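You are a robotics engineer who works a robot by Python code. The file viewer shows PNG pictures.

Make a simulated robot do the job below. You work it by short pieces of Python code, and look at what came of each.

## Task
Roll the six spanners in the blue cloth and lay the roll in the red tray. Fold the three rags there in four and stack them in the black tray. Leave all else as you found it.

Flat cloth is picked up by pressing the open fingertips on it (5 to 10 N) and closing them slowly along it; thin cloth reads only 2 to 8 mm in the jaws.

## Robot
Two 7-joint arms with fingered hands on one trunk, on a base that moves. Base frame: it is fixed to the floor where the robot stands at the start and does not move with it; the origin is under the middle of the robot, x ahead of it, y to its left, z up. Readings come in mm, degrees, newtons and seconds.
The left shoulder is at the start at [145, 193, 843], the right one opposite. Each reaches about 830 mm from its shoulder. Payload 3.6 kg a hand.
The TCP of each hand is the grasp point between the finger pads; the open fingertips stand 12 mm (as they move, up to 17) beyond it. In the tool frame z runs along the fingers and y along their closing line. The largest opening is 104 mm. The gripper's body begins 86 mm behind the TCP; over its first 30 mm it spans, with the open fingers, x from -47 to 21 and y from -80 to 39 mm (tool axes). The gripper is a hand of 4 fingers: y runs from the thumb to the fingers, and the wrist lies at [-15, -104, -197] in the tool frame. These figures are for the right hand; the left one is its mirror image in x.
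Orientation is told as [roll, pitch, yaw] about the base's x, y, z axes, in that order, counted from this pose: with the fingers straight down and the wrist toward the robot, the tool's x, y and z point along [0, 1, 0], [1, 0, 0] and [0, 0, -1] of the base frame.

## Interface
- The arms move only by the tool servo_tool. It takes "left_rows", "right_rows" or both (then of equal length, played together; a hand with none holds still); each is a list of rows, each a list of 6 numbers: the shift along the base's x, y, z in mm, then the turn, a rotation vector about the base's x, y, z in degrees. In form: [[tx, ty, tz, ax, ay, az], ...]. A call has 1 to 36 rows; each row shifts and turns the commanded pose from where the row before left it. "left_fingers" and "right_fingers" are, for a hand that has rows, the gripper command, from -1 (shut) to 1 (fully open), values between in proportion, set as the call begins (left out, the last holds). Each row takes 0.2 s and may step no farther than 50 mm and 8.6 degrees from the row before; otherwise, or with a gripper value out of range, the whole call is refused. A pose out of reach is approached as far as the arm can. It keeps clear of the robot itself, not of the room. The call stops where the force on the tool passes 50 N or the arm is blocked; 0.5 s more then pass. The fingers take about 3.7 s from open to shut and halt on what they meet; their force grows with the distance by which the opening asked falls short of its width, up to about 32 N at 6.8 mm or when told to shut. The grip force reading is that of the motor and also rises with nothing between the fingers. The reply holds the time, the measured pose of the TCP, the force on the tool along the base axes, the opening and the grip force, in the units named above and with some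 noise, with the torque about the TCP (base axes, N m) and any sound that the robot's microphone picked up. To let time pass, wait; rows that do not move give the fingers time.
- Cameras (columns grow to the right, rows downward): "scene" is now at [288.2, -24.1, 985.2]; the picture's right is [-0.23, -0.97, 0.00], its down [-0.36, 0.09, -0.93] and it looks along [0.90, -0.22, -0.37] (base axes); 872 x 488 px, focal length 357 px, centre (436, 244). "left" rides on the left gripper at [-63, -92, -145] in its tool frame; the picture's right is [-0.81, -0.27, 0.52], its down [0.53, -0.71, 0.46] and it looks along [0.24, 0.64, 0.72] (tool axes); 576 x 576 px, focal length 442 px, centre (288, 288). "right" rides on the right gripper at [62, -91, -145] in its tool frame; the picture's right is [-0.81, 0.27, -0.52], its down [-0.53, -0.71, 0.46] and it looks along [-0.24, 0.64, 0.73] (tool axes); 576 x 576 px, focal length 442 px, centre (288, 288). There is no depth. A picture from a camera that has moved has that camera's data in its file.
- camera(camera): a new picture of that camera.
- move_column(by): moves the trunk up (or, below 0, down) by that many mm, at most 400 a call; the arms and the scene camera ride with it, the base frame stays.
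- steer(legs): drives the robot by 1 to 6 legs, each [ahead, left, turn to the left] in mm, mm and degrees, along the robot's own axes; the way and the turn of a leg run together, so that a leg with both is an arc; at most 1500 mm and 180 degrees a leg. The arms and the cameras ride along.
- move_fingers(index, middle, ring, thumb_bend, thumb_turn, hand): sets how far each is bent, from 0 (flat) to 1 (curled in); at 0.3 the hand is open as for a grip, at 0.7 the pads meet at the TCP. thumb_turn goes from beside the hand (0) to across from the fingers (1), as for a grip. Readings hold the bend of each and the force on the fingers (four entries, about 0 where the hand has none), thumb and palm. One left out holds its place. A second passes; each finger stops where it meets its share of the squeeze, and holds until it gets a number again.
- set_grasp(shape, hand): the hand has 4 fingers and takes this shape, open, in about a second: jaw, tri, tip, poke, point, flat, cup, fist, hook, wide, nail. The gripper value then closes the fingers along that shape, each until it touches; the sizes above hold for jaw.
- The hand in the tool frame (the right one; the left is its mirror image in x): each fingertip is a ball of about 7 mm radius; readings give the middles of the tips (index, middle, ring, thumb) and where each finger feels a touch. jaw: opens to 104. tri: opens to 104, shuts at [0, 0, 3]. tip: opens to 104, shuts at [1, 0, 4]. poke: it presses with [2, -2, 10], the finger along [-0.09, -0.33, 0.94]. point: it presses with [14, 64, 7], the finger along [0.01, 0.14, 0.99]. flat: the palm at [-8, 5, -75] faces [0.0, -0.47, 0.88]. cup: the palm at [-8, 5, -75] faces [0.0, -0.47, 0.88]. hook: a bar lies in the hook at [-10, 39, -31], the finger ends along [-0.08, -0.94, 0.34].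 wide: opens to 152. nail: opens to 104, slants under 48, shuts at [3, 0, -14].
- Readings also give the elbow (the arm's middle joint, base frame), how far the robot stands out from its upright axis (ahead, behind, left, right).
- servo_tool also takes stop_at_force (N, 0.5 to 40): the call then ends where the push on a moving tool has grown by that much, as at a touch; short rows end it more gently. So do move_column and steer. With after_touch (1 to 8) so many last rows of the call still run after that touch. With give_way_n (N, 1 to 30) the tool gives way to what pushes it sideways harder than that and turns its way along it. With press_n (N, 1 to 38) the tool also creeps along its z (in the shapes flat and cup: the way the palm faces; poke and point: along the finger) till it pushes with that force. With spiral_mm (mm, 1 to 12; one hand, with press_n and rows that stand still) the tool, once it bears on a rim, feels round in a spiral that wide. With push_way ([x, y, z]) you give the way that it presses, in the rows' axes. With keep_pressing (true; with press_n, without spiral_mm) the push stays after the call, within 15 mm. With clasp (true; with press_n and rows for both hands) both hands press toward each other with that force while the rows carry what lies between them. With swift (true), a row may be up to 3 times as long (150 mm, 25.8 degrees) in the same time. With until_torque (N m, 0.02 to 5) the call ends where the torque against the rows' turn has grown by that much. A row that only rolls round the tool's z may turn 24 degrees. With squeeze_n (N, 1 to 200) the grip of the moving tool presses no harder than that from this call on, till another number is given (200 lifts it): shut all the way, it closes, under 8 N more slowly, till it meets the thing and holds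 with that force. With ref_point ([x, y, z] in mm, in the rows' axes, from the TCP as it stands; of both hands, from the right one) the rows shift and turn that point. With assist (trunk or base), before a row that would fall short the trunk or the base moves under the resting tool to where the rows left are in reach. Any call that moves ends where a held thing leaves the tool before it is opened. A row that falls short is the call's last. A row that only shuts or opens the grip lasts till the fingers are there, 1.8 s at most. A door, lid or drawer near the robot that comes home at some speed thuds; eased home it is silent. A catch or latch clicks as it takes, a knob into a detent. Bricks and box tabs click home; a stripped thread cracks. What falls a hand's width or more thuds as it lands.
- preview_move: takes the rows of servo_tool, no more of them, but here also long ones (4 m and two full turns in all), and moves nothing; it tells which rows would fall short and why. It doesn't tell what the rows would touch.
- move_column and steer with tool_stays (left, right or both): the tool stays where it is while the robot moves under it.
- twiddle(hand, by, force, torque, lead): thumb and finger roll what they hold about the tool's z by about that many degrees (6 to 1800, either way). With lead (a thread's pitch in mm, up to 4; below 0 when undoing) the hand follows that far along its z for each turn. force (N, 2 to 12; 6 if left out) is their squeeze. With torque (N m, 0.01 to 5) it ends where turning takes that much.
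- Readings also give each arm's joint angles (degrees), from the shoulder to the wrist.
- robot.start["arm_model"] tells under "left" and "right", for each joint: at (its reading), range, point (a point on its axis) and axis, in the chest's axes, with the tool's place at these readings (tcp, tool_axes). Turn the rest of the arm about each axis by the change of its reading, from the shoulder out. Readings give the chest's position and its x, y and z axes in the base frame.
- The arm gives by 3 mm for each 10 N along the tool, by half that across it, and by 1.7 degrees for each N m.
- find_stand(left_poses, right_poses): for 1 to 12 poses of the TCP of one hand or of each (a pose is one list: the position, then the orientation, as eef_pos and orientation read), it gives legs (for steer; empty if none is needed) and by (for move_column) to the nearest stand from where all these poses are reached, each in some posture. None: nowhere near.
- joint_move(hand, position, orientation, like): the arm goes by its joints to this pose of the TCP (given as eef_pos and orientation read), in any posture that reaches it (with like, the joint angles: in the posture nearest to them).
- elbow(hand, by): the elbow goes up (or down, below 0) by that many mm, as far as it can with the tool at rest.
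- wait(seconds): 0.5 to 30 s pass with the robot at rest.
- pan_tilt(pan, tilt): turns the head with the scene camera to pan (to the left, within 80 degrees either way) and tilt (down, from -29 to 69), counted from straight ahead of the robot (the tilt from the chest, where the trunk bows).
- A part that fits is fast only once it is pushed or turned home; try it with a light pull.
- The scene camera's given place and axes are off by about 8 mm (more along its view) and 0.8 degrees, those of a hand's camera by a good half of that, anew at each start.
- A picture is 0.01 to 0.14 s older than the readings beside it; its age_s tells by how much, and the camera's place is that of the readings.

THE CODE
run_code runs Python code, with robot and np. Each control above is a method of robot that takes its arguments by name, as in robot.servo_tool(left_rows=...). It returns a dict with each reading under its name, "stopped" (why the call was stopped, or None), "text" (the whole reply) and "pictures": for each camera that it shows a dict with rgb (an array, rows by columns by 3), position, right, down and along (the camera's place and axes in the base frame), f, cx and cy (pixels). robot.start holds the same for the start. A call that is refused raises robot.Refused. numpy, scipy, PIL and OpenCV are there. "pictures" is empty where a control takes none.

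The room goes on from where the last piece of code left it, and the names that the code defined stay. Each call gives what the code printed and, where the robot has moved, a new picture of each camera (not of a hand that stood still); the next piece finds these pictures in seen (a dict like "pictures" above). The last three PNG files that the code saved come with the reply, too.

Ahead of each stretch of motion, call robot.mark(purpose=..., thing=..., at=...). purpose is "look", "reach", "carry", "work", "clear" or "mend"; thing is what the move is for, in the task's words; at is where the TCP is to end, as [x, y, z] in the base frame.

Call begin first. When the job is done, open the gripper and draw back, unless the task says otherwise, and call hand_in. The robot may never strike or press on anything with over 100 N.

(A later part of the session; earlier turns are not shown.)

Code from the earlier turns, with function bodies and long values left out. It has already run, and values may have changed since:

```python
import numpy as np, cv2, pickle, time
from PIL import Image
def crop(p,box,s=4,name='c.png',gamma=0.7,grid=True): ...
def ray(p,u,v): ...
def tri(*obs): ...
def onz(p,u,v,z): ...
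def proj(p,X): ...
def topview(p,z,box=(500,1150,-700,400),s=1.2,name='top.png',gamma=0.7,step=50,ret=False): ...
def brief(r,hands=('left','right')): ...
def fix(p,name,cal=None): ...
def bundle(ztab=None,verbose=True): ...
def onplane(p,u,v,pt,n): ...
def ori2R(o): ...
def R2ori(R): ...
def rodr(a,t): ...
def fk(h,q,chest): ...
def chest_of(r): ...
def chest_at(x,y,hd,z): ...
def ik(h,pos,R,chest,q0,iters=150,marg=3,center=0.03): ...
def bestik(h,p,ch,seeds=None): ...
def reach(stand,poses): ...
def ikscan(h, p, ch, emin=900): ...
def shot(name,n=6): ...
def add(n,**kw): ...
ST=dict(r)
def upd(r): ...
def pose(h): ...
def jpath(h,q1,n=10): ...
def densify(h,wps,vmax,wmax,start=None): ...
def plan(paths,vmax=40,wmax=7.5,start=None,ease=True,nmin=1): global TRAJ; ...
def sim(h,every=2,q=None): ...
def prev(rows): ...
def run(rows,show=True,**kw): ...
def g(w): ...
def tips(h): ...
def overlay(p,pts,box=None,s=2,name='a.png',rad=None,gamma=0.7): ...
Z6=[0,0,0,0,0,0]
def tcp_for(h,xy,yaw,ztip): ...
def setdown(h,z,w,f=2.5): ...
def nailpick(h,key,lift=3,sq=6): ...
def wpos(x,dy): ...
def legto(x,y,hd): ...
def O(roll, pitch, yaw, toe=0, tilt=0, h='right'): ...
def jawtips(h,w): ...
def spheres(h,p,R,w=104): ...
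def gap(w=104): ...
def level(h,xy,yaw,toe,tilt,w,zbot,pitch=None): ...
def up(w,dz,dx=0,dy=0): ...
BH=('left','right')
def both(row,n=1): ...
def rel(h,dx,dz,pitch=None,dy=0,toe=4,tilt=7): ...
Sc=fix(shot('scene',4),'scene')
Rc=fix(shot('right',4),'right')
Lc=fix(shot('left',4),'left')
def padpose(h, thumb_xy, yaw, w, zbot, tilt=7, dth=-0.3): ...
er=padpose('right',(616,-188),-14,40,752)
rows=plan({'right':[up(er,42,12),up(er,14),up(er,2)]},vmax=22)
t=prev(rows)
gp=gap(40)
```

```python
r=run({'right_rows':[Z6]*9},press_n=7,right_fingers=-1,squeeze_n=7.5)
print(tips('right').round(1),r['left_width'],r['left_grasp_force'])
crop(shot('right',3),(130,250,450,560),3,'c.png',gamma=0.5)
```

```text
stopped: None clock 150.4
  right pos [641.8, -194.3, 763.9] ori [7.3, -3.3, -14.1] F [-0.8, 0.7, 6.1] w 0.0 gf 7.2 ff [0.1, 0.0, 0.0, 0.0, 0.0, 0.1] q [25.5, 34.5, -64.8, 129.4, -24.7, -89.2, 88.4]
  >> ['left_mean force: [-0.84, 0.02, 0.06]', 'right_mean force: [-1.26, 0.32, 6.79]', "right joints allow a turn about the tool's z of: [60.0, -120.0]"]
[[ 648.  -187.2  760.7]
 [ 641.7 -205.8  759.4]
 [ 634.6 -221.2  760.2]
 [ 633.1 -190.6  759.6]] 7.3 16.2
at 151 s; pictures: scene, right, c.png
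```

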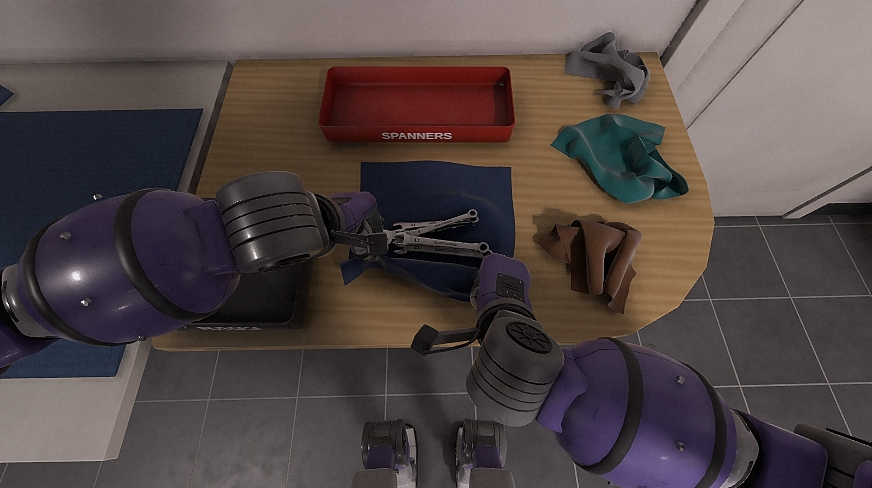

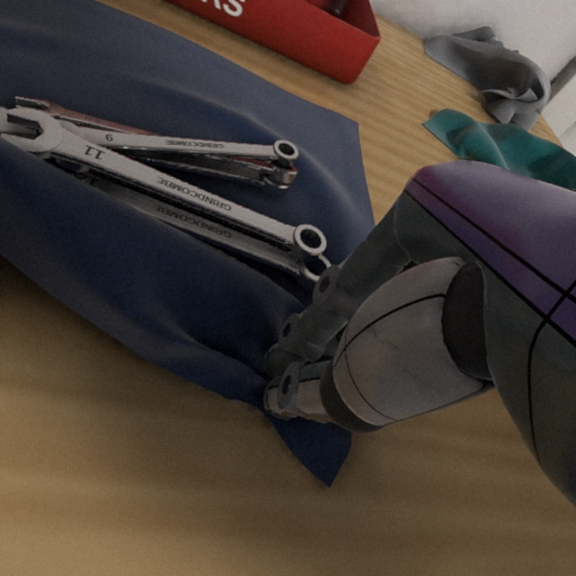

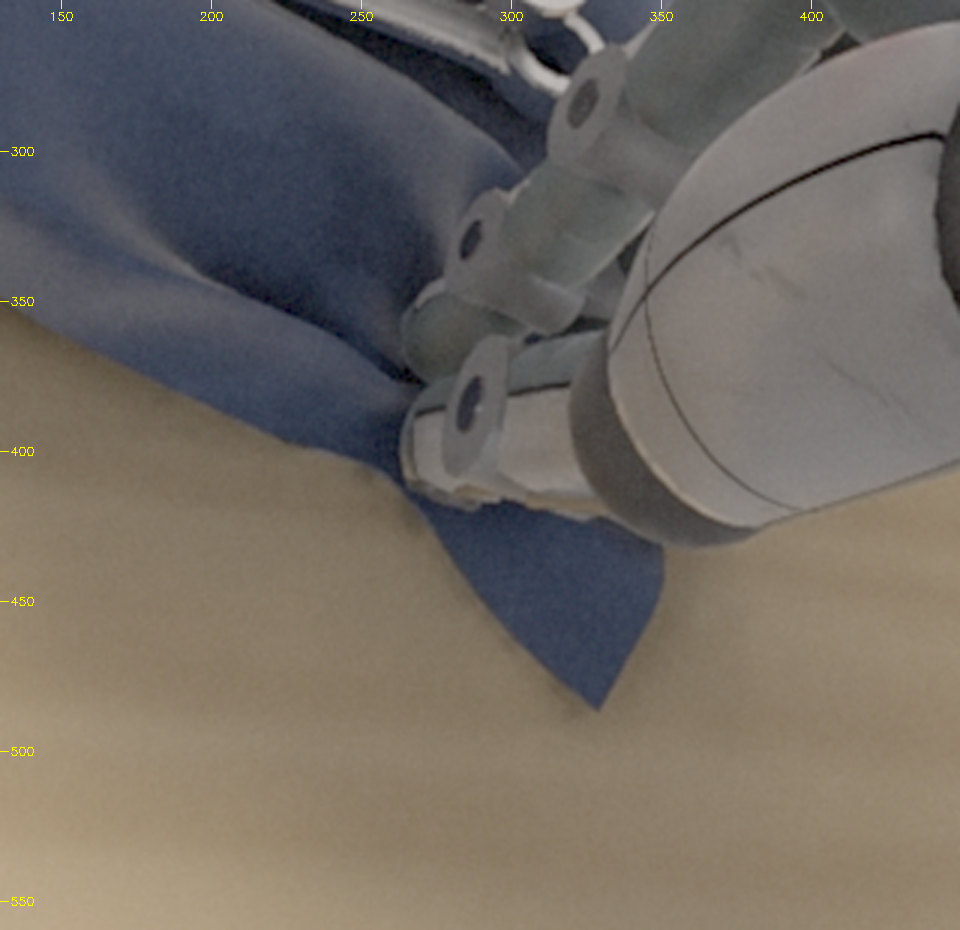

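```python
robot.mark(purpose='work',thing='the blue cloth',at=[685,-215,808])
p,_=pose('right')
rows=plan({'right':[[p[0]+3,p[1]-2,778]+O(0,0,-10,0,7),[660,-208,798]+O(0,6,-3,0,7),[688,-218,810]+O(0,12,3.6,0,7)]},vmax=14)
r=run(rows,squeeze_n=16)
print(tips('right').round(1))
```

```text
stopped: None clock 152.3
  right pos [688.3, -218.3, 807.2] ori [6.6, 12.3, 3.6] F [-0.3, 0.0, 0.0] w 0.0 gf 16.6 ff [0.0, 0.1, 0.1, 0.0, 0.1, 0.0] q [40.4, 43.1, -52.0, 131.0, 19.8, -85.5, 66.0]
  >> ["right joints allow a turn about the tool's z of: [40.0, -240.0]"]
[[ 688.7 -210.5  803.4]
 [ 690.4 -229.4  802.3]
 [ 688.8 -246.2  804.1]
 [ 686.8 -220.3  805.5]]
at 152 s; pictures: scene, right
```

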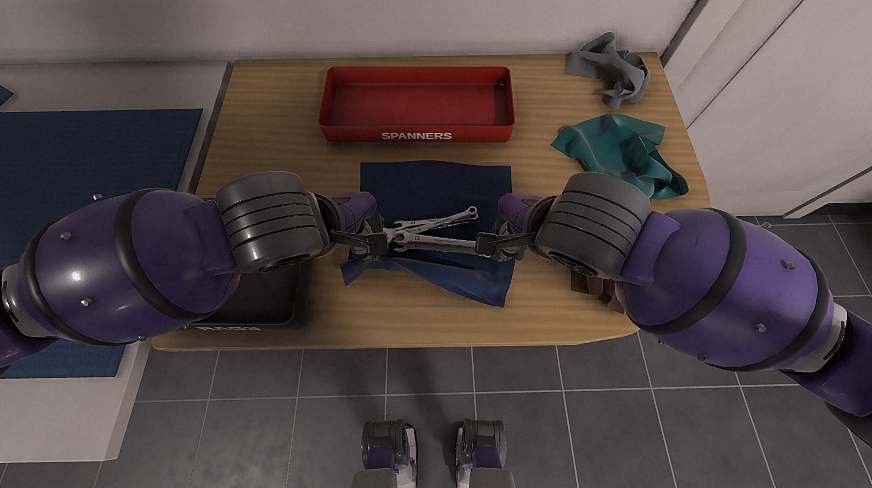

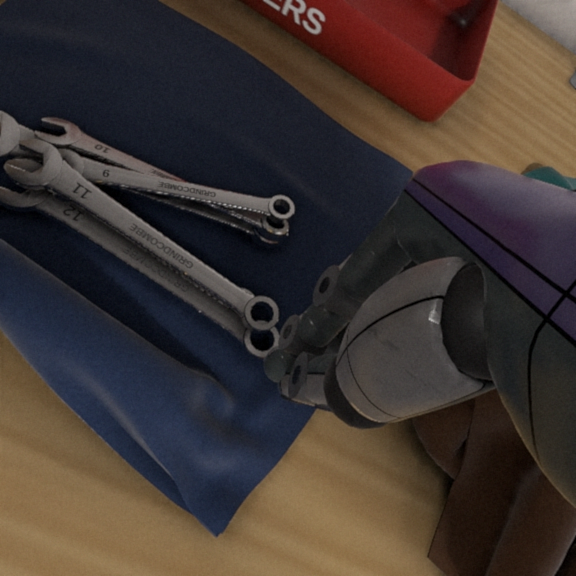

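```python
for h in BH: print(h,ST[h+'_fingertips'],ST[h+'_bend'],ST[h+'_width'])
Sc=fix(shot('scene',3),'scene');topview(Sc,752,box=(560,920,-280,40),s=3,name='a.png',step=10,gamma=0.55);
Rc=fix(shot('right',3),'right');topview(Rc,752,box=(580,820,-280,0),s=4,name='b.png',step=10,gamma=0.55);
Lc=fix(shot('left',3),'left');crop(Lc,(170,100,576,560),2,'c.png',gamma=0.5)
```

```text
left [[-5.9, 8.9, 3.5], [10.8, 6.7, 1.9], [26.6, 5.2, -0.2], [-1.4, -3.7, 0.7]] [0.7, 0.71, 0.71, 0.69, 1.0] 7.1
right [[7.3, 1.7, 4.4], [-11.7, 2.4, 3.2], [-28.1, -0.6, 0.1], [-2.1, -1.2, 1.8]] [0.7, 0.71, 0.72, 0.7, 1.0] 0.0
at 153 s; pictures: a.png, b.png, c.png
```

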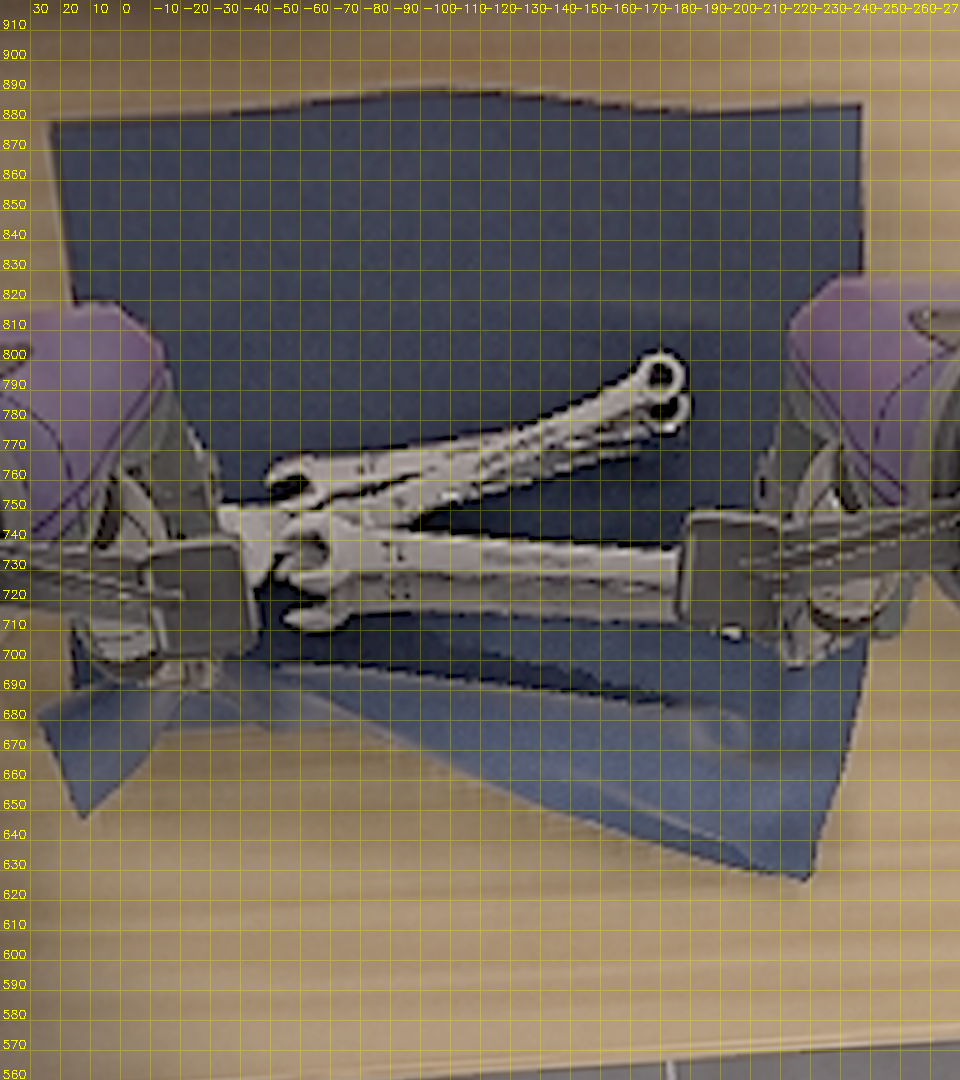

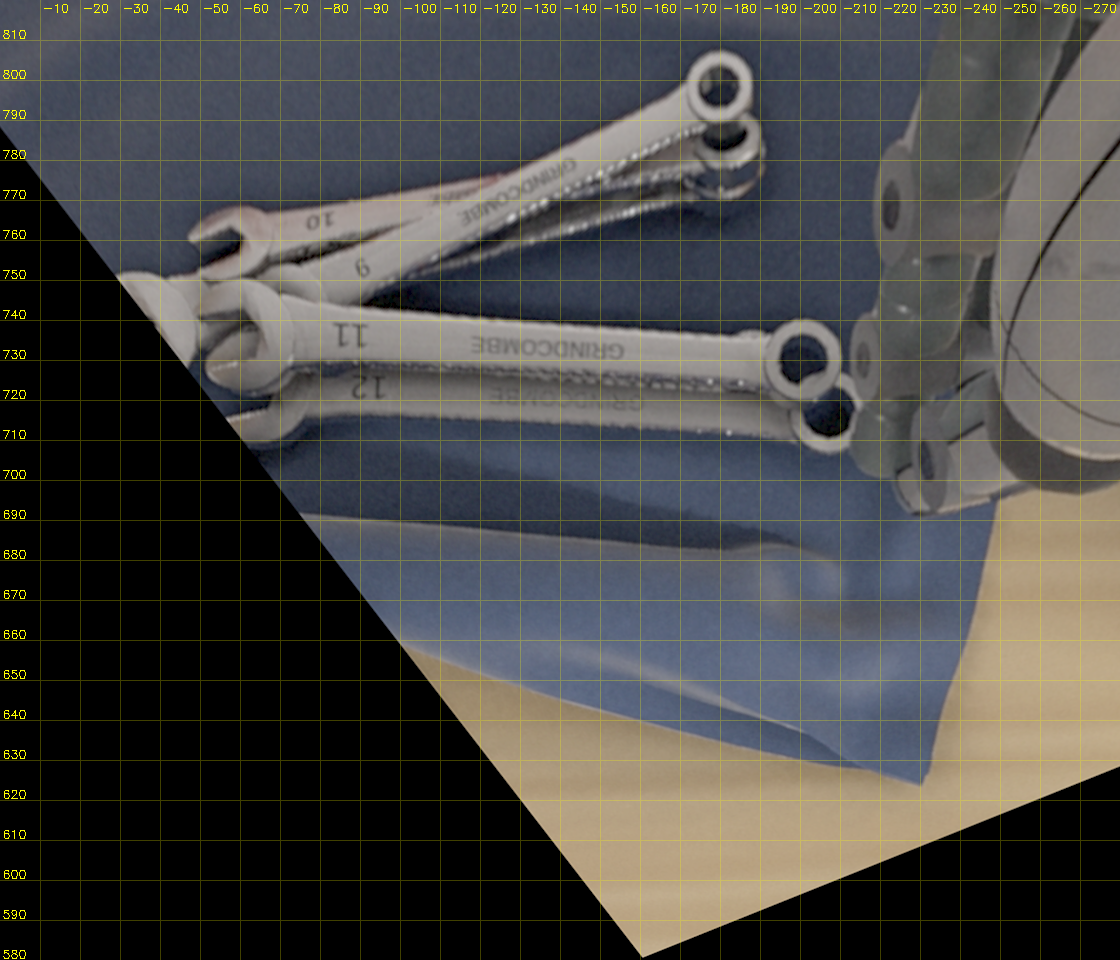

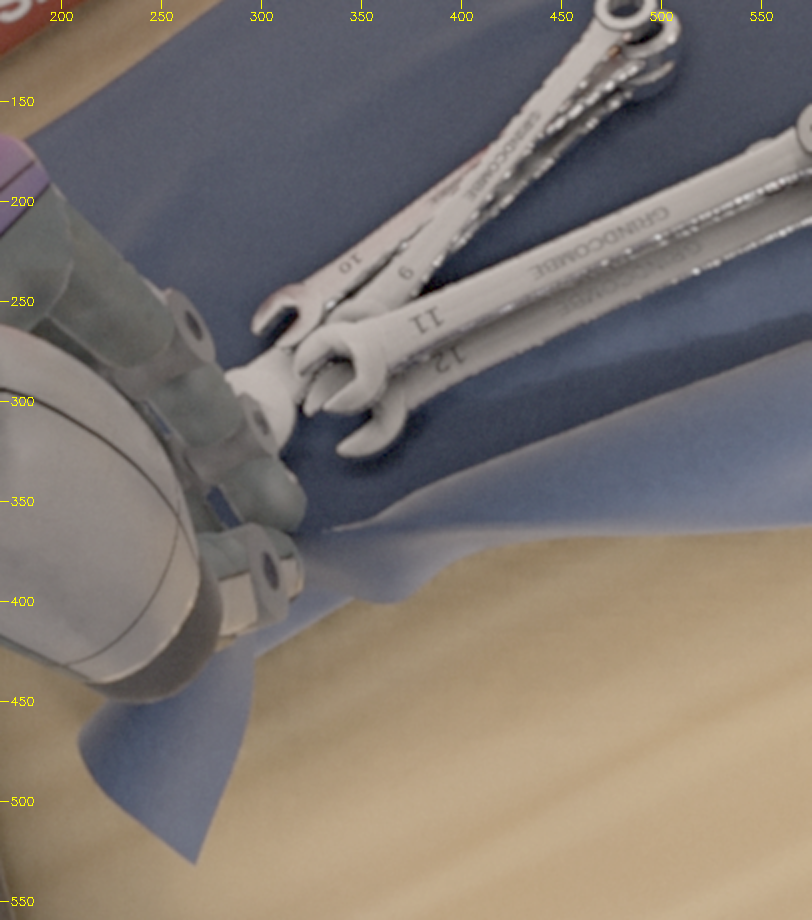

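```python
robot.mark(purpose='mend',thing='the near edge of the blue cloth',at=[657,-213,764])
r=upd(robot.set_grasp(shape='tip',hand='right'));print(r['right_fingertips'])
o=O(0,-2,-8,0,3);er=[657,-213,764.5]+o
rows=plan({'right':[up(er,34,6),up(er,22),up(er,12)]},vmax=6,nmin=11)
r=run(rows,right_fingers=g(34),show=False);print(r['right_width'],r['right_fingertips'],tips('right').round(1))
T=tips('right');dz=760-min(T[0,2],T[3,2])
r=run({'right_rows':[[0,0,dz/2,0,0,0]]*2},show=False)
r=run({'right_rows':[Z6]*3},press_n=6);print(tips('right').round(1))
r=run({'right_rows':[Z6]*7},press_n=6,right_fingers=-1,squeeze_n=9);print(r['right_fingertips'],tips('right').round(1))
p,_=pose('right')
robot.mark(purpose='work',thing='the blue cloth',at=[690,-222,805])
rows=plan({'right':[[p[0]+3,p[1]-1,778]+O(0,0,-6,0,3),[668,-217,795]+O(0,6,-2,0,3),[688,-222,806]+O(0,12,3.6,0,3)]},vmax=14)
r=run(rows);print(r['right_fingertips'])
```

```text
[[1.8, 56.7, 2.6], [-8.5, -4.5, -43.9], [-25.0, -8.0, -54.2], [-0.5, -57.2, 2.1]]
  >> ["right joints allow a turn about the tool's z of: [60.0, -260.0]"]
32.8 [[-0.5, 24.5, 4.6], [-8.2, -3.4, -48.0], [-24.8, -6.8, -53.8], [0.0, -24.6, 3.0]] [[ 682.1 -216.8  772.1]
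 [ 651.2 -223.1  823.1]
 [ 645.3 -239.3  827.9]
 [ 633.5 -209.7  771.9]]
  >> ["right joints allow a turn about the tool's z of: [60.0, -100.0]"]
stopped: None clock 158.7
  right pos [657.3, -212.7, 760.8] ori [3.1, -1.9, -7.8] F [0.3, 0.1, 0.6] w 24.8 gf 6.2 ff [0.0, 0.0, 0.0, 0.0, 0.0, 0.0] q [29.7, 38.5, -64.3, 129.2, -17.2, -86.9, 82.5]
  >> ['left_mean force: [-0.65, -0.13, 0.12]', 'right_mean force: [-0.47, -0.01, 3.63]', "right joints allow a turn about the tool's z of: [60.0, -100.0]"]
[[ 667.1 -211.7  760.2]
 [ 651.  -222.6  811. ]
 [ 644.8 -240.1  817.3]
 [ 646.9 -210.5  760.8]]
stopped: None clock 161.1
  right pos [657.5, -212.4, 761.2] ori [3.2, -2.1, -7.8] F [-0.8, 0.8, 4.6] w 11.8 gf 8.9 ff [0.1, 0.0, 0.1, 0.1, 0.0, 0.1] q [29.6, 38.5, -64.2, 129.3, -17.4, -86.7, 82.5]
  >> ['left_mean force: [-0.62, -0.08, 0.14]', 'right_mean force: [-0.97, 0.22, 6.29]', "right joints allow a turn about the tool's z of: [60.0, -100.0]"]
[[2.2, 7.1, 1.9], [-8.0, -1.9, -59.4], [-24.4, -5.5, -66.3], [1.1, -6.3, 1.5]] [[ 664.9 -211.1  759.7]
 [ 651.9 -223.   820. ]
 [ 645.9 -239.1  825.8]
 [ 651.5 -210.4  759.5]]
stopped: None clock 162.4
  right pos [688.3, -222.3, 803.5] ori [2.9, 11.9, 3.6] F [-0.4, 0.1, 0.0] w 10.7 gf 8.7 ff [0.0, 0.0, 0.0, 0.1, 0.0, 0.0] q [41.6, 42.0, -53.9, 130.6, 17.4, -88.7, 65.0]
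  >> ["right joints allow a turn about the tool's z of: [30.0, -240.0]"]
[[1.2, 6.8, 2.1], [-8.0, -1.9, -59.4], [-24.4, -5.5, -66.3], [1.1, -6.3, 1.5]]
at 162 s; pictures: scene, right
```

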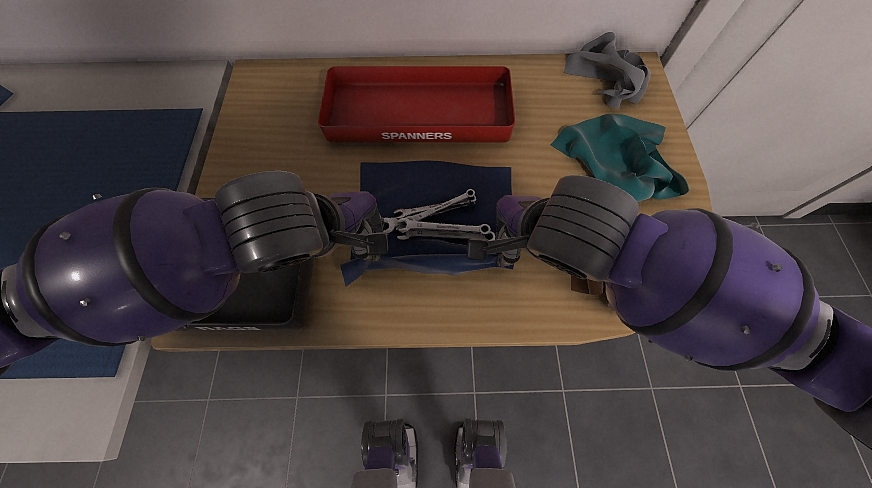

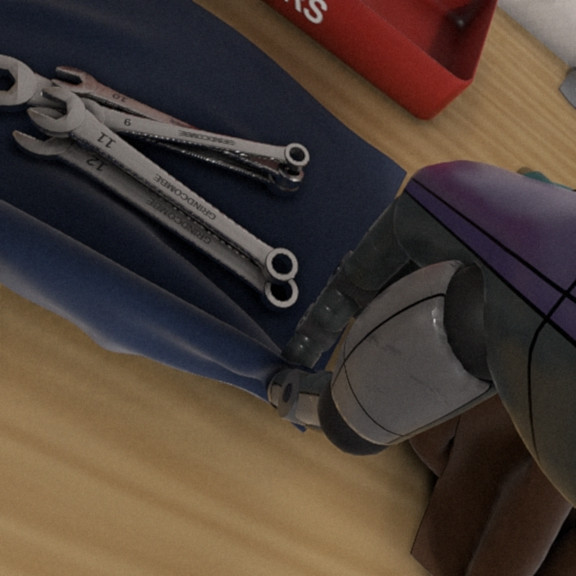

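```python
Sc=fix(shot('scene',3),'scene');topview(Sc,758,box=(620,920,-280,40),s=3.5,name='a.png',step=10,gamma=0.55);
Rc=fix(shot('right',3),'right');topview(Rc,758,box=(620,900,-280,0),s=4,name='b.png',step=10,gamma=0.55);
Lc=fix(shot('left',3),'left');topview(Lc,758,box=(620,900,-250,30),s=4,name='c.png',step=10,gamma=0.55);
```

```text
at 163 s; pictures: a.png, b.png, c.png
```

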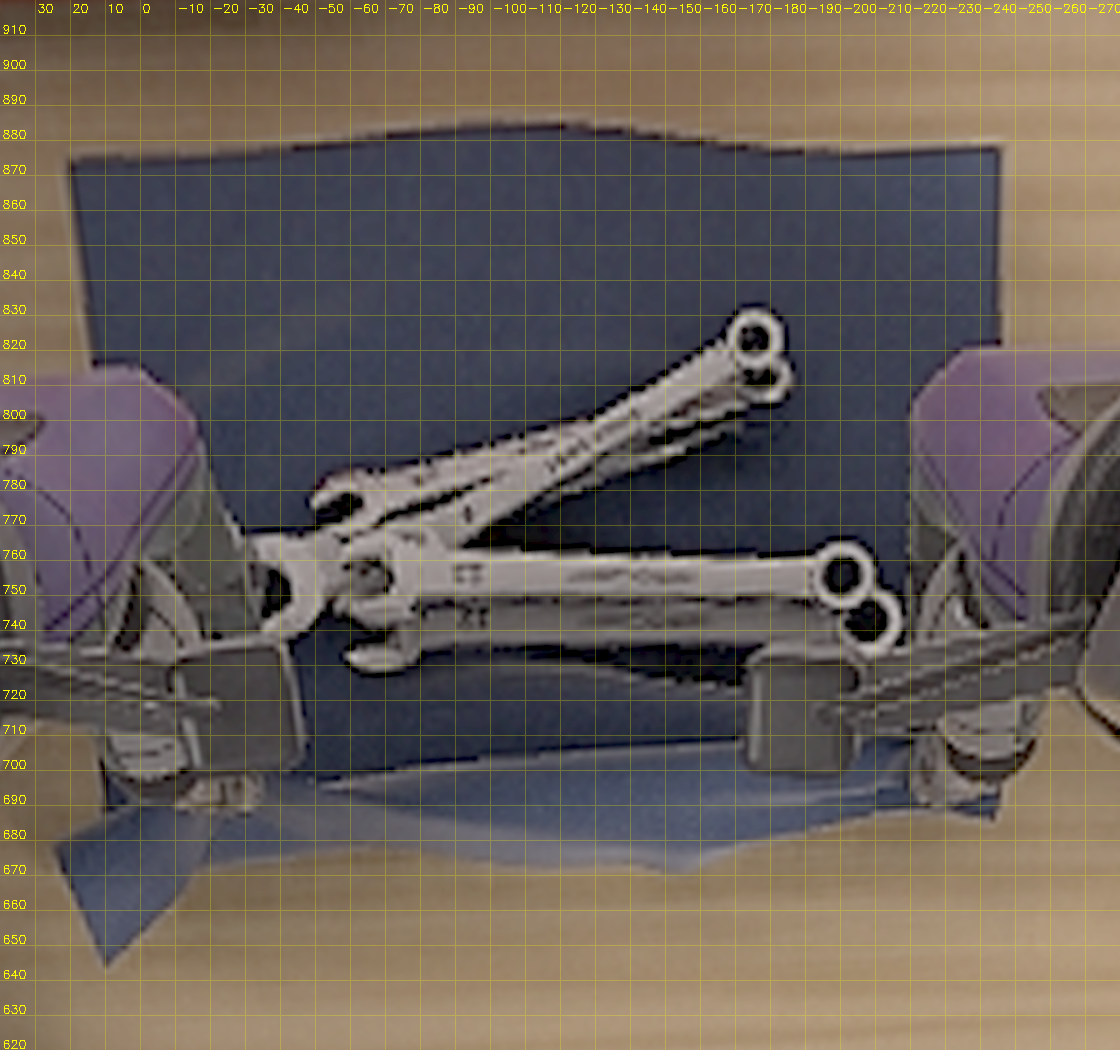

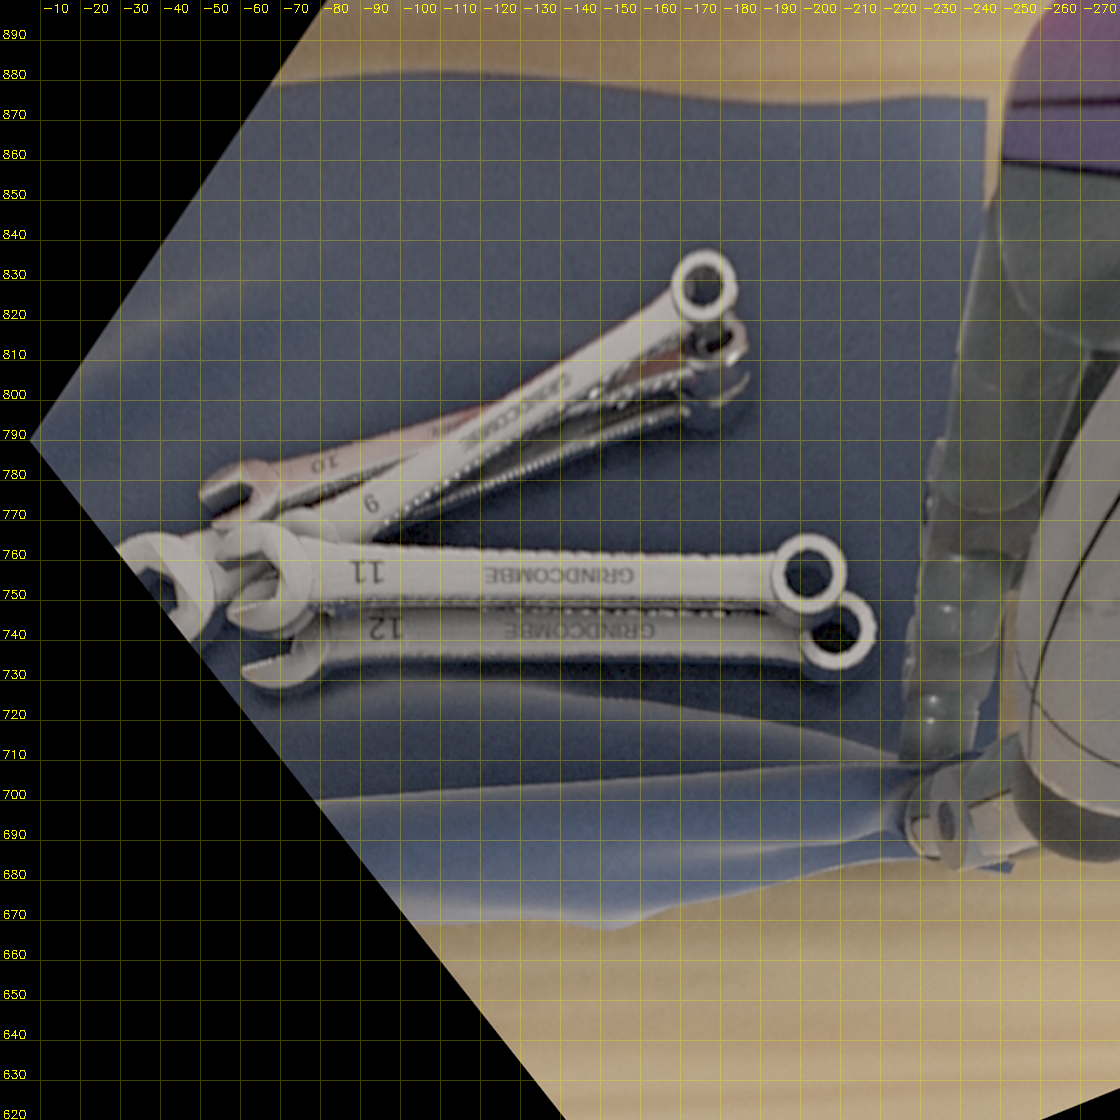

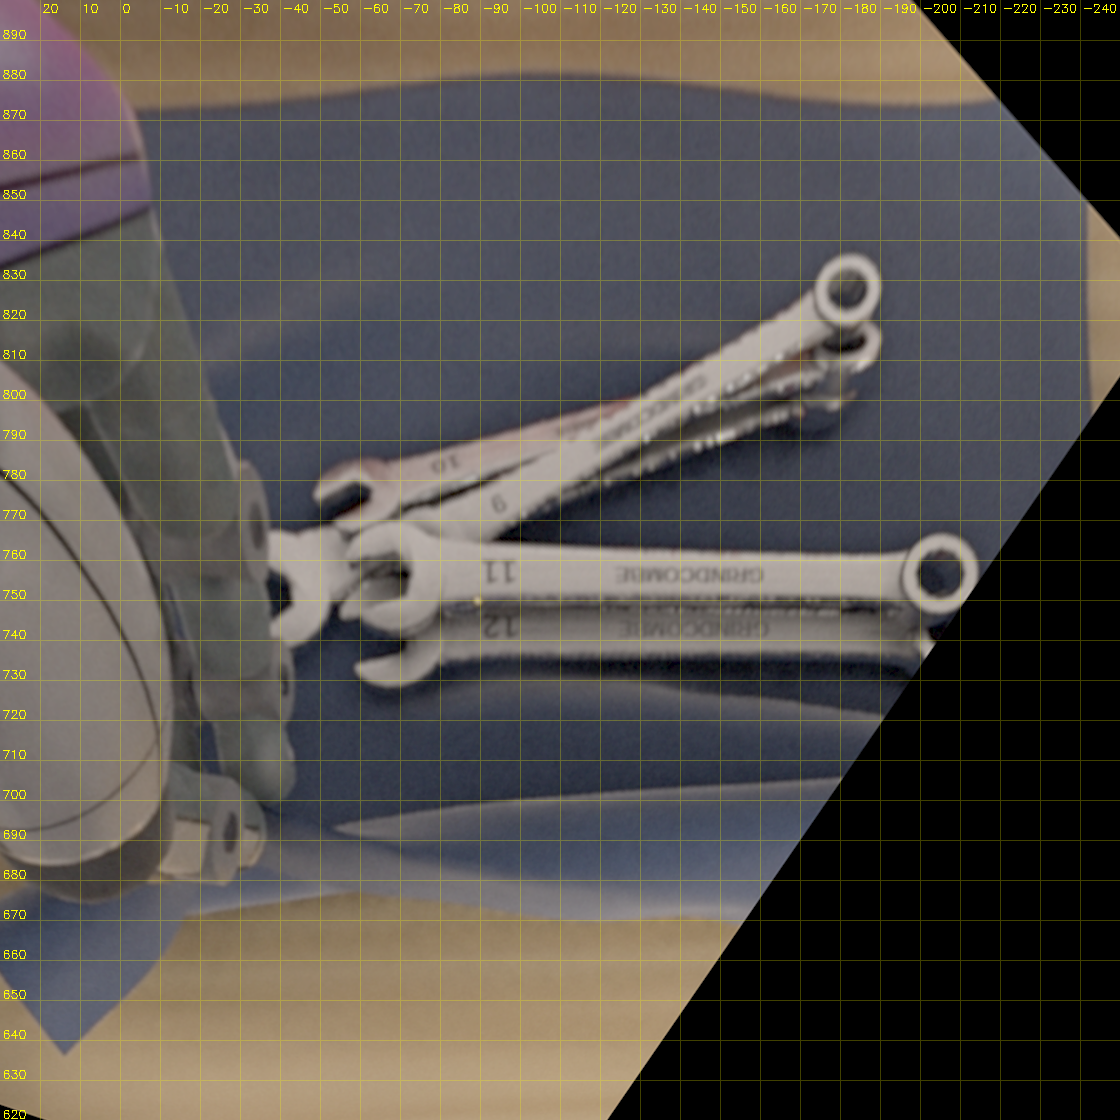

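```python
robot.mark(purpose='mend',thing='the blue cloth',at=[660,-222,768])
rows=plan({'left':[[655,-39,795]+O(0,3,3.6,4,7,'left'),[628,-39,769]+O(0,-8,3.6,4,7,'left')],'right':[[676,-223,792]+O(0,3,3.6,0,3),[662,-224,769]+O(0,-8,3.6,0,3)]},vmax=20)
r=run(rows,show=False)
r=run(both([-1.5,0,0.5,0,0,0],5),left_fingers=g(36),right_fingers=g(40),show=False)
r=run(both([-2,0,16,0,0,0],3),right_fingers=g(75),show=False)
r=upd(robot.set_grasp(shape='tip',hand='left'))
def tippose(h,which,xyz,o,w):
    y=w/2+7.5;t=np.array([[0,y,4.4],[0,-y,3.0],[0,0,3.7]])[{'index':0,'thumb':1,'mid':2}[which]]
    return list(np.array(xyz)-ori2R(o)@t)+list(o)
o=O(0,21,6,0,0);k0=tippose('right','index',(852,-158,760.3),o,75);k1=tippose('right','index',(789,-163,760.3),o,75)
ol=O(0,-2,3.6,0,0,'left');fl=tippose('left','index',(874,-5,785),ol,30)
robot.mark(purpose='mend',thing='the spanners on the cloth',at=k1[:3])
rows=plan({'right':[up(k0,45,-60,-25),up(k0,24),k0],'left':[[740,20,835]+ol,[830,25,825]+ol,up(fl,15,0,25)]},vmax=36)
t=prev(rows);gp=gap(75)
if 'every row' in t and gp>8:
    r=run(rows,left_fingers=g(30),right_fingers=g(75));print(tips('right').round(1))
```

```text
>> ["left joints allow a turn about the tool's z of: [100.0, -80.0]", "right joints allow a turn about the tool's z of: [80.0, -100.0]"]
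  >> ["left joints allow a turn about the tool's z of: [100.0, -80.0]", "right joints allow a turn about the tool's z of: [80.0, -100.0]"]
  >> ["left joints allow a turn about the tool's z of: [100.0, -70.0]", "right joints allow a turn about the tool's z of: [60.0, -320.0]"]
preview: 8 rows: every row is in reach
left fingertips at the last pose, as now bent (base frame): [[908.0, 21.0, 803.0], [845.0, 27.0, 847.0], [841.0, 43.0, 856.0], [792.0, 15.0, 799.0]]
right fingertips at the last pose, as now bent (base frame): [[851.0, -158.0, 761.0], [826.0, -169.0, 826.0], [827.0, -185.0, 834.0], [768.0, -166.0, 794.0]]
min gap between hands 13 mm at row 8, end 13
stopped: None clock 169.6
  right pos [811.5, -161.7, 780.6] ori [-0.1, 21.1, 6.1] F [-0.8, 0.2, 0.4] w 76.0 gf 0.0 ff [0.0, 0.0, 0.1, 0.0, 0.1, 0.0] q [60.1, 20.2, -52.7, 92.4, 28.3, -88.7, 47.2]
  left pos [850.9, 18.4, 803.3] ori [0.0, -1.9, 3.7] F [-0.5, 0.1, 0.0] w 31.5 gf 0.1 ff [0.1, 0.0, 0.0, 0.1, 0.0, 0.1] q [63.1, 38.2, -63.3, 103.6, 17.3, -69.3, 62.1]
  >> ["left joints allow a turn about the tool's z of: [160.0, -40.0]", "right joints allow a turn about the tool's z of: [100.0, -110.0]"]
[[ 850.4 -157.6  761.2]
 [ 825.7 -169.6  825.9]
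 [ 827.8 -185.5  835.3]
 [ 768.2 -166.7  794.4]]
at 170 s; pictures: scene, right, left
```

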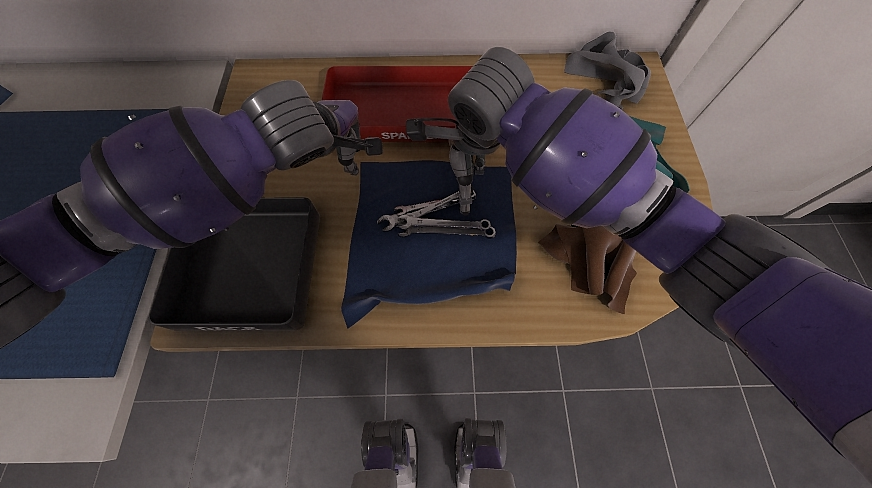

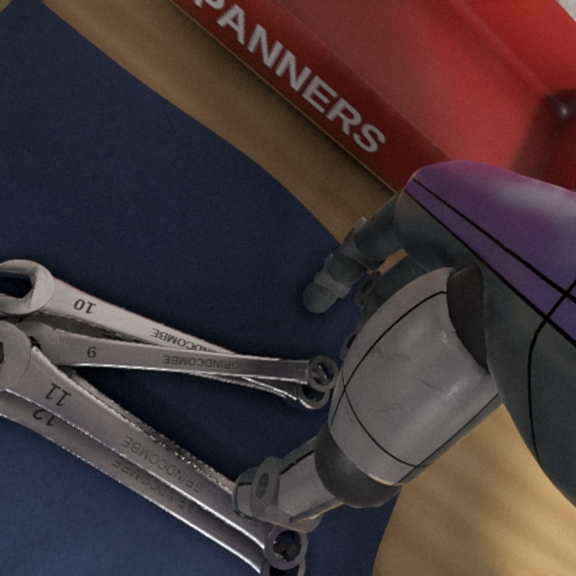

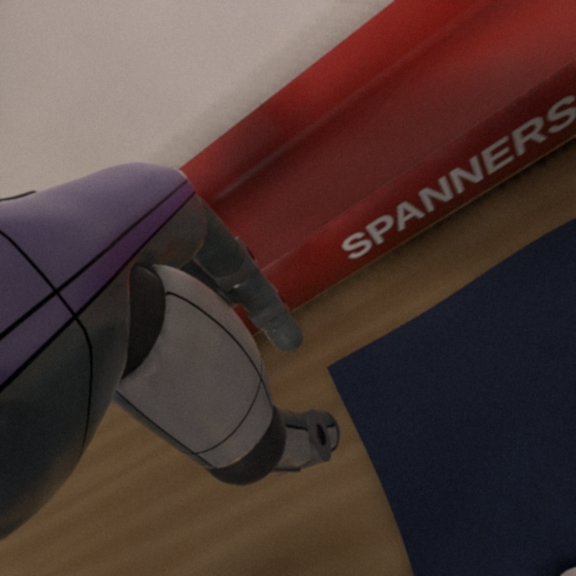

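```python
r=run({'right_rows':[[-6,-0.4,-0.8,0,0,0]]+[[-11,-0.8,0,0,0,0]]*4+[[-8,-0.6,0,0,0,0],[-4,-0.3,0,0,0,0]]})
print(tips('right').round(1))
orr=O(0,-1.8,3.6,0,0);ol=O(0,-1.8,3.6,0,0,'left')
fr=tippose('right','index',(875,-214,759),orr,30);fl=tippose('left','index',(874,-5,759),ol,30)
robot.mark(purpose='reach',thing='the far edge of the blue cloth',at=fr[:3])
p,R=pose('right');pl,Rl=pose('left')
rows=plan({'right':[[p[0]+12,p[1],p[2]+16]+list(R2ori(R)),up(fr,34,-20,8),up(fr,18),up(fr,12)],'left':[list(pl+[0,-3,-3])+ol,up(fl,28,0,8),up(fl,18),up(fl,12)]},vmax=25,wmax=6)
gp=gap(50)
r=run(rows,right_fingers=g(30));print(tips('left').round(1),tips('right').round(1))
```

```text
stopped: None clock 171.5
  right pos [749.8, -166.3, 779.8] ori [-0.1, 21.0, 6.1] F [-0.3, 0.2, 0.4] w 72.2 gf 0.0 ff [0.5, 0.0, 0.1, 0.1, 0.0, 0.0] q [52.9, 24.4, -53.7, 106.4, 24.9, -93.1, 53.1]
  >> ['right_touch: [[-0.4, 41.1, 6.9], -, -, -]', "right joints allow a turn about the tool's z of: [50.0, -150.0]"]
[[ 790.6 -162.1  761.2]
 [ 763.9 -174.2  825.1]
 [ 766.  -190.1  834.5]
 [ 706.5 -171.3  793.5]]
min gap between hands 26 mm at row 2, end 42
stopped: None clock 173.4
  right pos [852.5, -215.4, 774.6] ori [0.1, -1.7, 3.7] F [0.0, -0.1, 0.0] w 29.8 gf 0.1 ff [0.0, 0.0, 0.1, 0.0, 0.1, 0.0] q [51.2, 31.3, -52.4, 101.7, 9.3, -69.7, 55.1]
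  left pos [851.9, -6.8, 775.2] ori [-0.1, -2.0, 3.7] F [-0.4, 0.6, 0.1] w 31.3 gf 0.1 ff [0.0, 0.1, 0.0, 0.0, 0.1, 0.0] q [61.2, 33.1, -64.8, 98.5, 12.6, -67.7, 63.7]
  >> ["left joints allow a turn about the tool's z of: [140.0, -130.0]", "right joints allow a turn about the tool's z of: [160.0, -170.0]"]
[[873.8  -5.9 772. ]
 [845.6   1.4 821.4]
 [841.2  18.1 829.6]
 [828.8  -7.7 771.1]] [[ 874.9 -214.2  771.9]
 [ 847.6 -223.4  823.2]
 [ 845.6 -241.5  830.2]
 [ 830.1 -217.   770.5]]
at 173 s; pictures: scene, right, left
```

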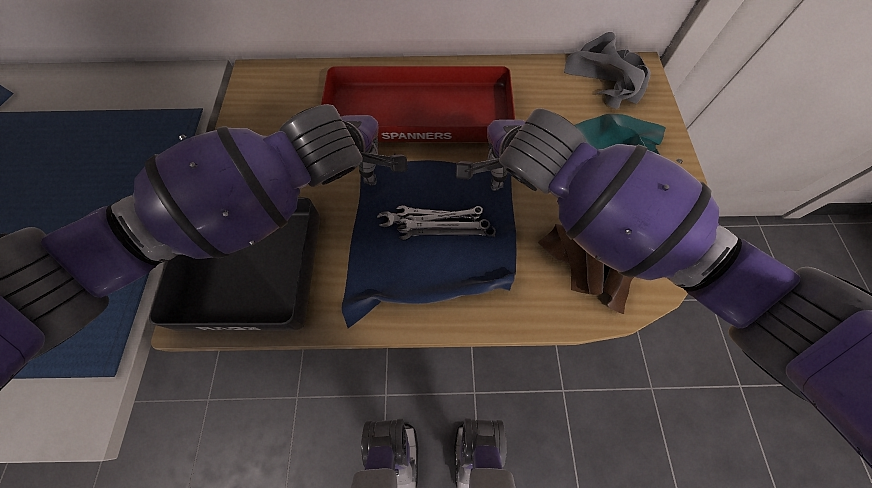

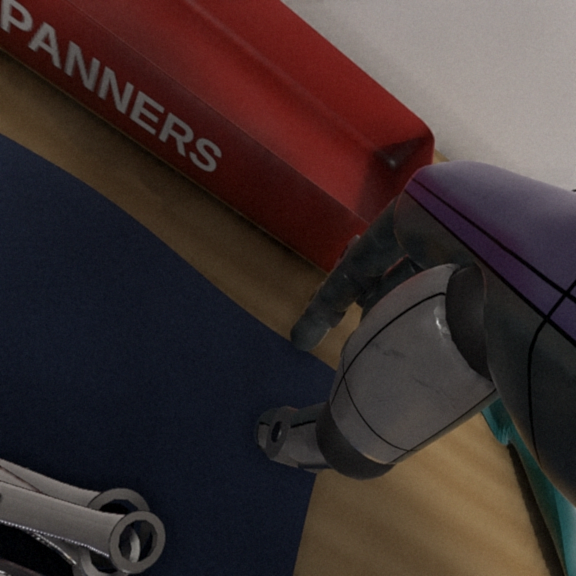

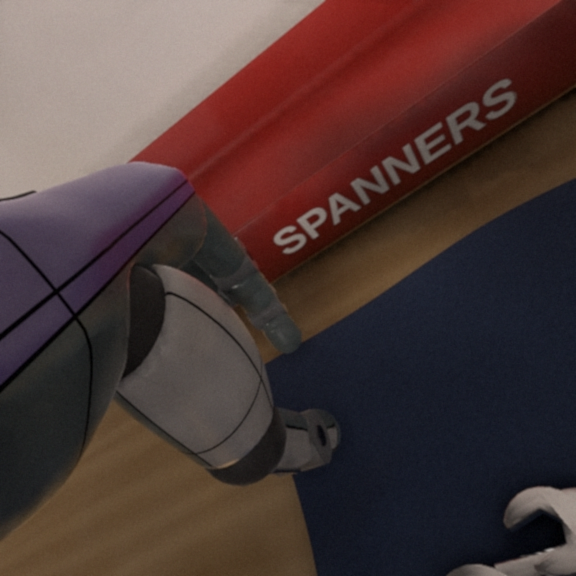

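```python
def tvmark(p,z,box,pts,s=4,name='a.png',gamma=0.55,step=10):
    im=topview(p,z,box=box,s=s,name=None,step=step,gamma=gamma)
    for X in pts:
        c=(int((box[3]-X[1])*s),int((box[1]-X[0])*s));cv2.circle(im,c,int(7*s),(0,255,0),1);cv2.circle(im,c,2,(0,255,0),-1)
    Image.fromarray(im).save(name);return im
def pad2(h): return list(tips(h)[[0,3]])
a=tvmark(fix(shot('left',3),'left'),751.5,(790,920,-110,40),pad2('left'),name='a.png')
b=tvmark(fix(shot('right',3),'right'),751.5,(790,920,-260,-110),pad2('right'),name='a.png')
Image.fromarray(np.hstack([a,b])).save('a.png')
tvmark(fix(shot('scene',3),'scene'),757,(560,920,-280,40),[],s=3,name='b.png');
```

```text
at 173 s; pictures: a.png, b.png
```

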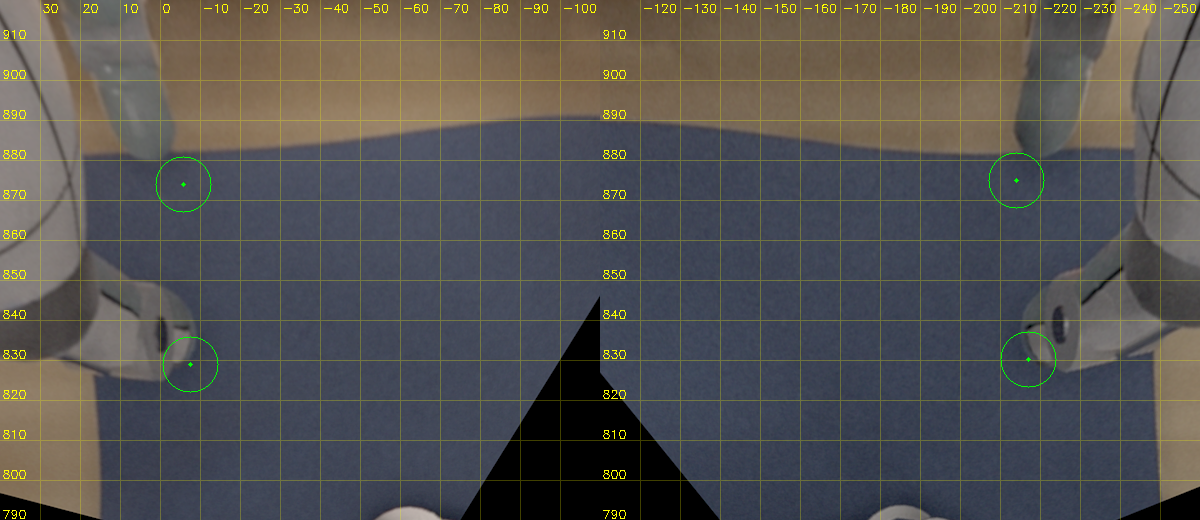

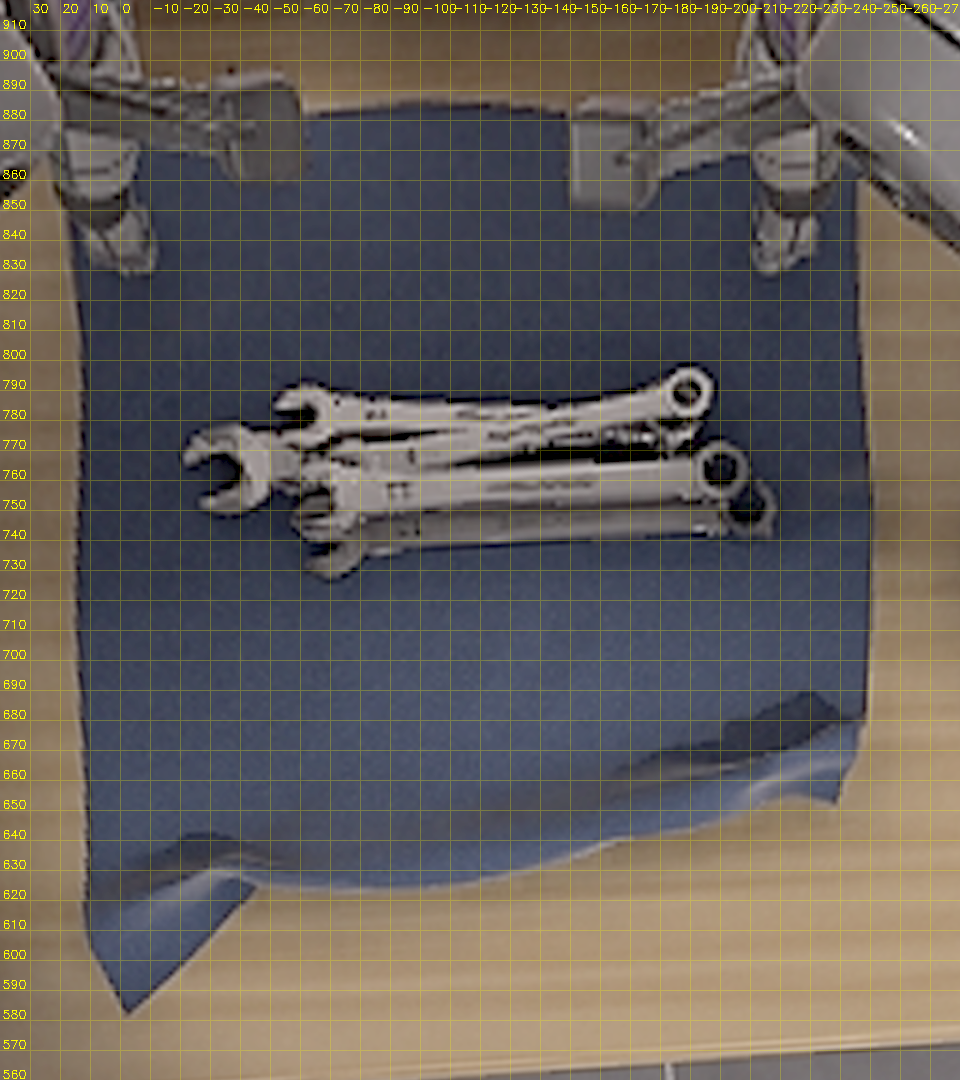

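```python
def tipstate(hs=BH):
    for h in hs:
        t=np.array(ST[h+'_fingertips']);print('  ',h,'w',ST[h+'_width'],'gf',ST[h+'_grasp_force'],'d %.1f'%np.linalg.norm(t[0]-t[3]),t[0],t[3],'z',tips(h)[[0,3],2].round(1),'F',ST[h+'_wrist_force'])
def run(rows,show=True,**kw):
    n=len(next(iter(rows.values())));hs=[k[:-5] for k in rows]
    for i in range(0,n,36):
        r=upd(robot.servo_tool(**{k:v[i:i+36] for k,v in rows.items()},**kw))
        if r['stopped']: break
    if show: brief(r,hs)
    elif r['stopped']: print('STOPPED',r['stopped'])
    extra=[l for l in r['text'].split('\n') if l.split(':')[0] not in robot.start and l.strip() and 'joints allow' not in l and 'mean force' not in l and '_touch' not in l and l!=r['stopped']]
    if extra: print('  >>',extra)
    return r
def pinch(hs,zs=751.5,press=6,sq=10,n=7,npress=3):
    dz={h:zs+8-tips(h)[[0,3],2].min() for h in hs}
    k=max(1,int(np.ceil(max(abs(d) for d in dz.values())/7)))
    run({h+'_rows':[[0,0,dz[h]/k,0,0,0]]*k for h in hs},show=False)
    run({h+'_rows':[Z6]*npress for h in hs},press_n=press,show=False);tipstate(hs)
    r=run({h+'_rows':[Z6]*n for h in hs},press_n=press,squeeze_n=sq,show=False,**{h+'_fingers':-1 for h in hs});tipstate(hs)
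    return r
pinch(BH)
robot.mark(purpose='work',thing='the blue cloth',at=[805,-218,803])
rows=plan({h:[rel(h,-3,13,-3,toe=0,tilt=0),rel(h,-18,32,-8,toe=0,tilt=0),rel(h,-46,42,-15,toe=0,tilt=0)] for h in BH},vmax=14)
r=run(rows);tipstate()
```

```text
left w 31.5 gf 0.1 d 44.4 [-0.5 21.8  4. ] [  0.7 -22.6   3.3] z [759.7 759. ] F [-1.1, 0.8, 8.9]
   right w 31.1 gf 0.0 d 44.9 [-0.3 22.3  3.4] [ -0.2 -22.6   3.4] z [759.6 758.4] F [-0.9, 0.0, 7.9]
   left w 0.0 gf 10.4 d 9.6 [-1.9  4.9  4.7] [ 0.8 -4.2  3.3] z [758.8 759.8] F [-0.1, -1.0, 4.5]
   right w 0.0 gf 10.0 d 9.5 [1.6 2.7 4. ] [-1.4 -6.3  4. ] z [759.  758.7] F [-1.2, 1.1, 5.4]
stopped: None clock 183.4
  left pos [805.2, -9.1, 803.2] ori [0.2, -14.7, 3.5] F [-0.3, 0.6, 0.1] w 0.0 gf 3.2 ff [0.0, 0.1, 0.0, 0.1, 0.0, 0.0] q [51.1, 39.0, -65.1, 115.5, -8.4, -71.1, 73.1]
  right pos [806.2, -218.3, 801.9] ori [0.1, -15.3, 3.2] F [0.1, 0.4, -0.5] w 0.0 gf 2.8 ff [0.1, 0.0, 0.0, 0.0, 0.0, 0.0] q [38.9, 36.4, -52.5, 117.9, -12.3, -69.3, 64.9]
   left w 0.0 gf 3.2 d 10.9 [-2.3  4.5  3.9] [-0.3 -6.2  3. ] z [800.6 798.7] F [-0.3, 0.6, 0.1]
   right w 0.0 gf 2.8 d 12.7 [3.1 4.  4.5] [-0.7 -8.1  3.8] z [798.6 796.1] F [0.1, 0.4, -0.5]
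at 183 s; pictures: scene, right, left
```

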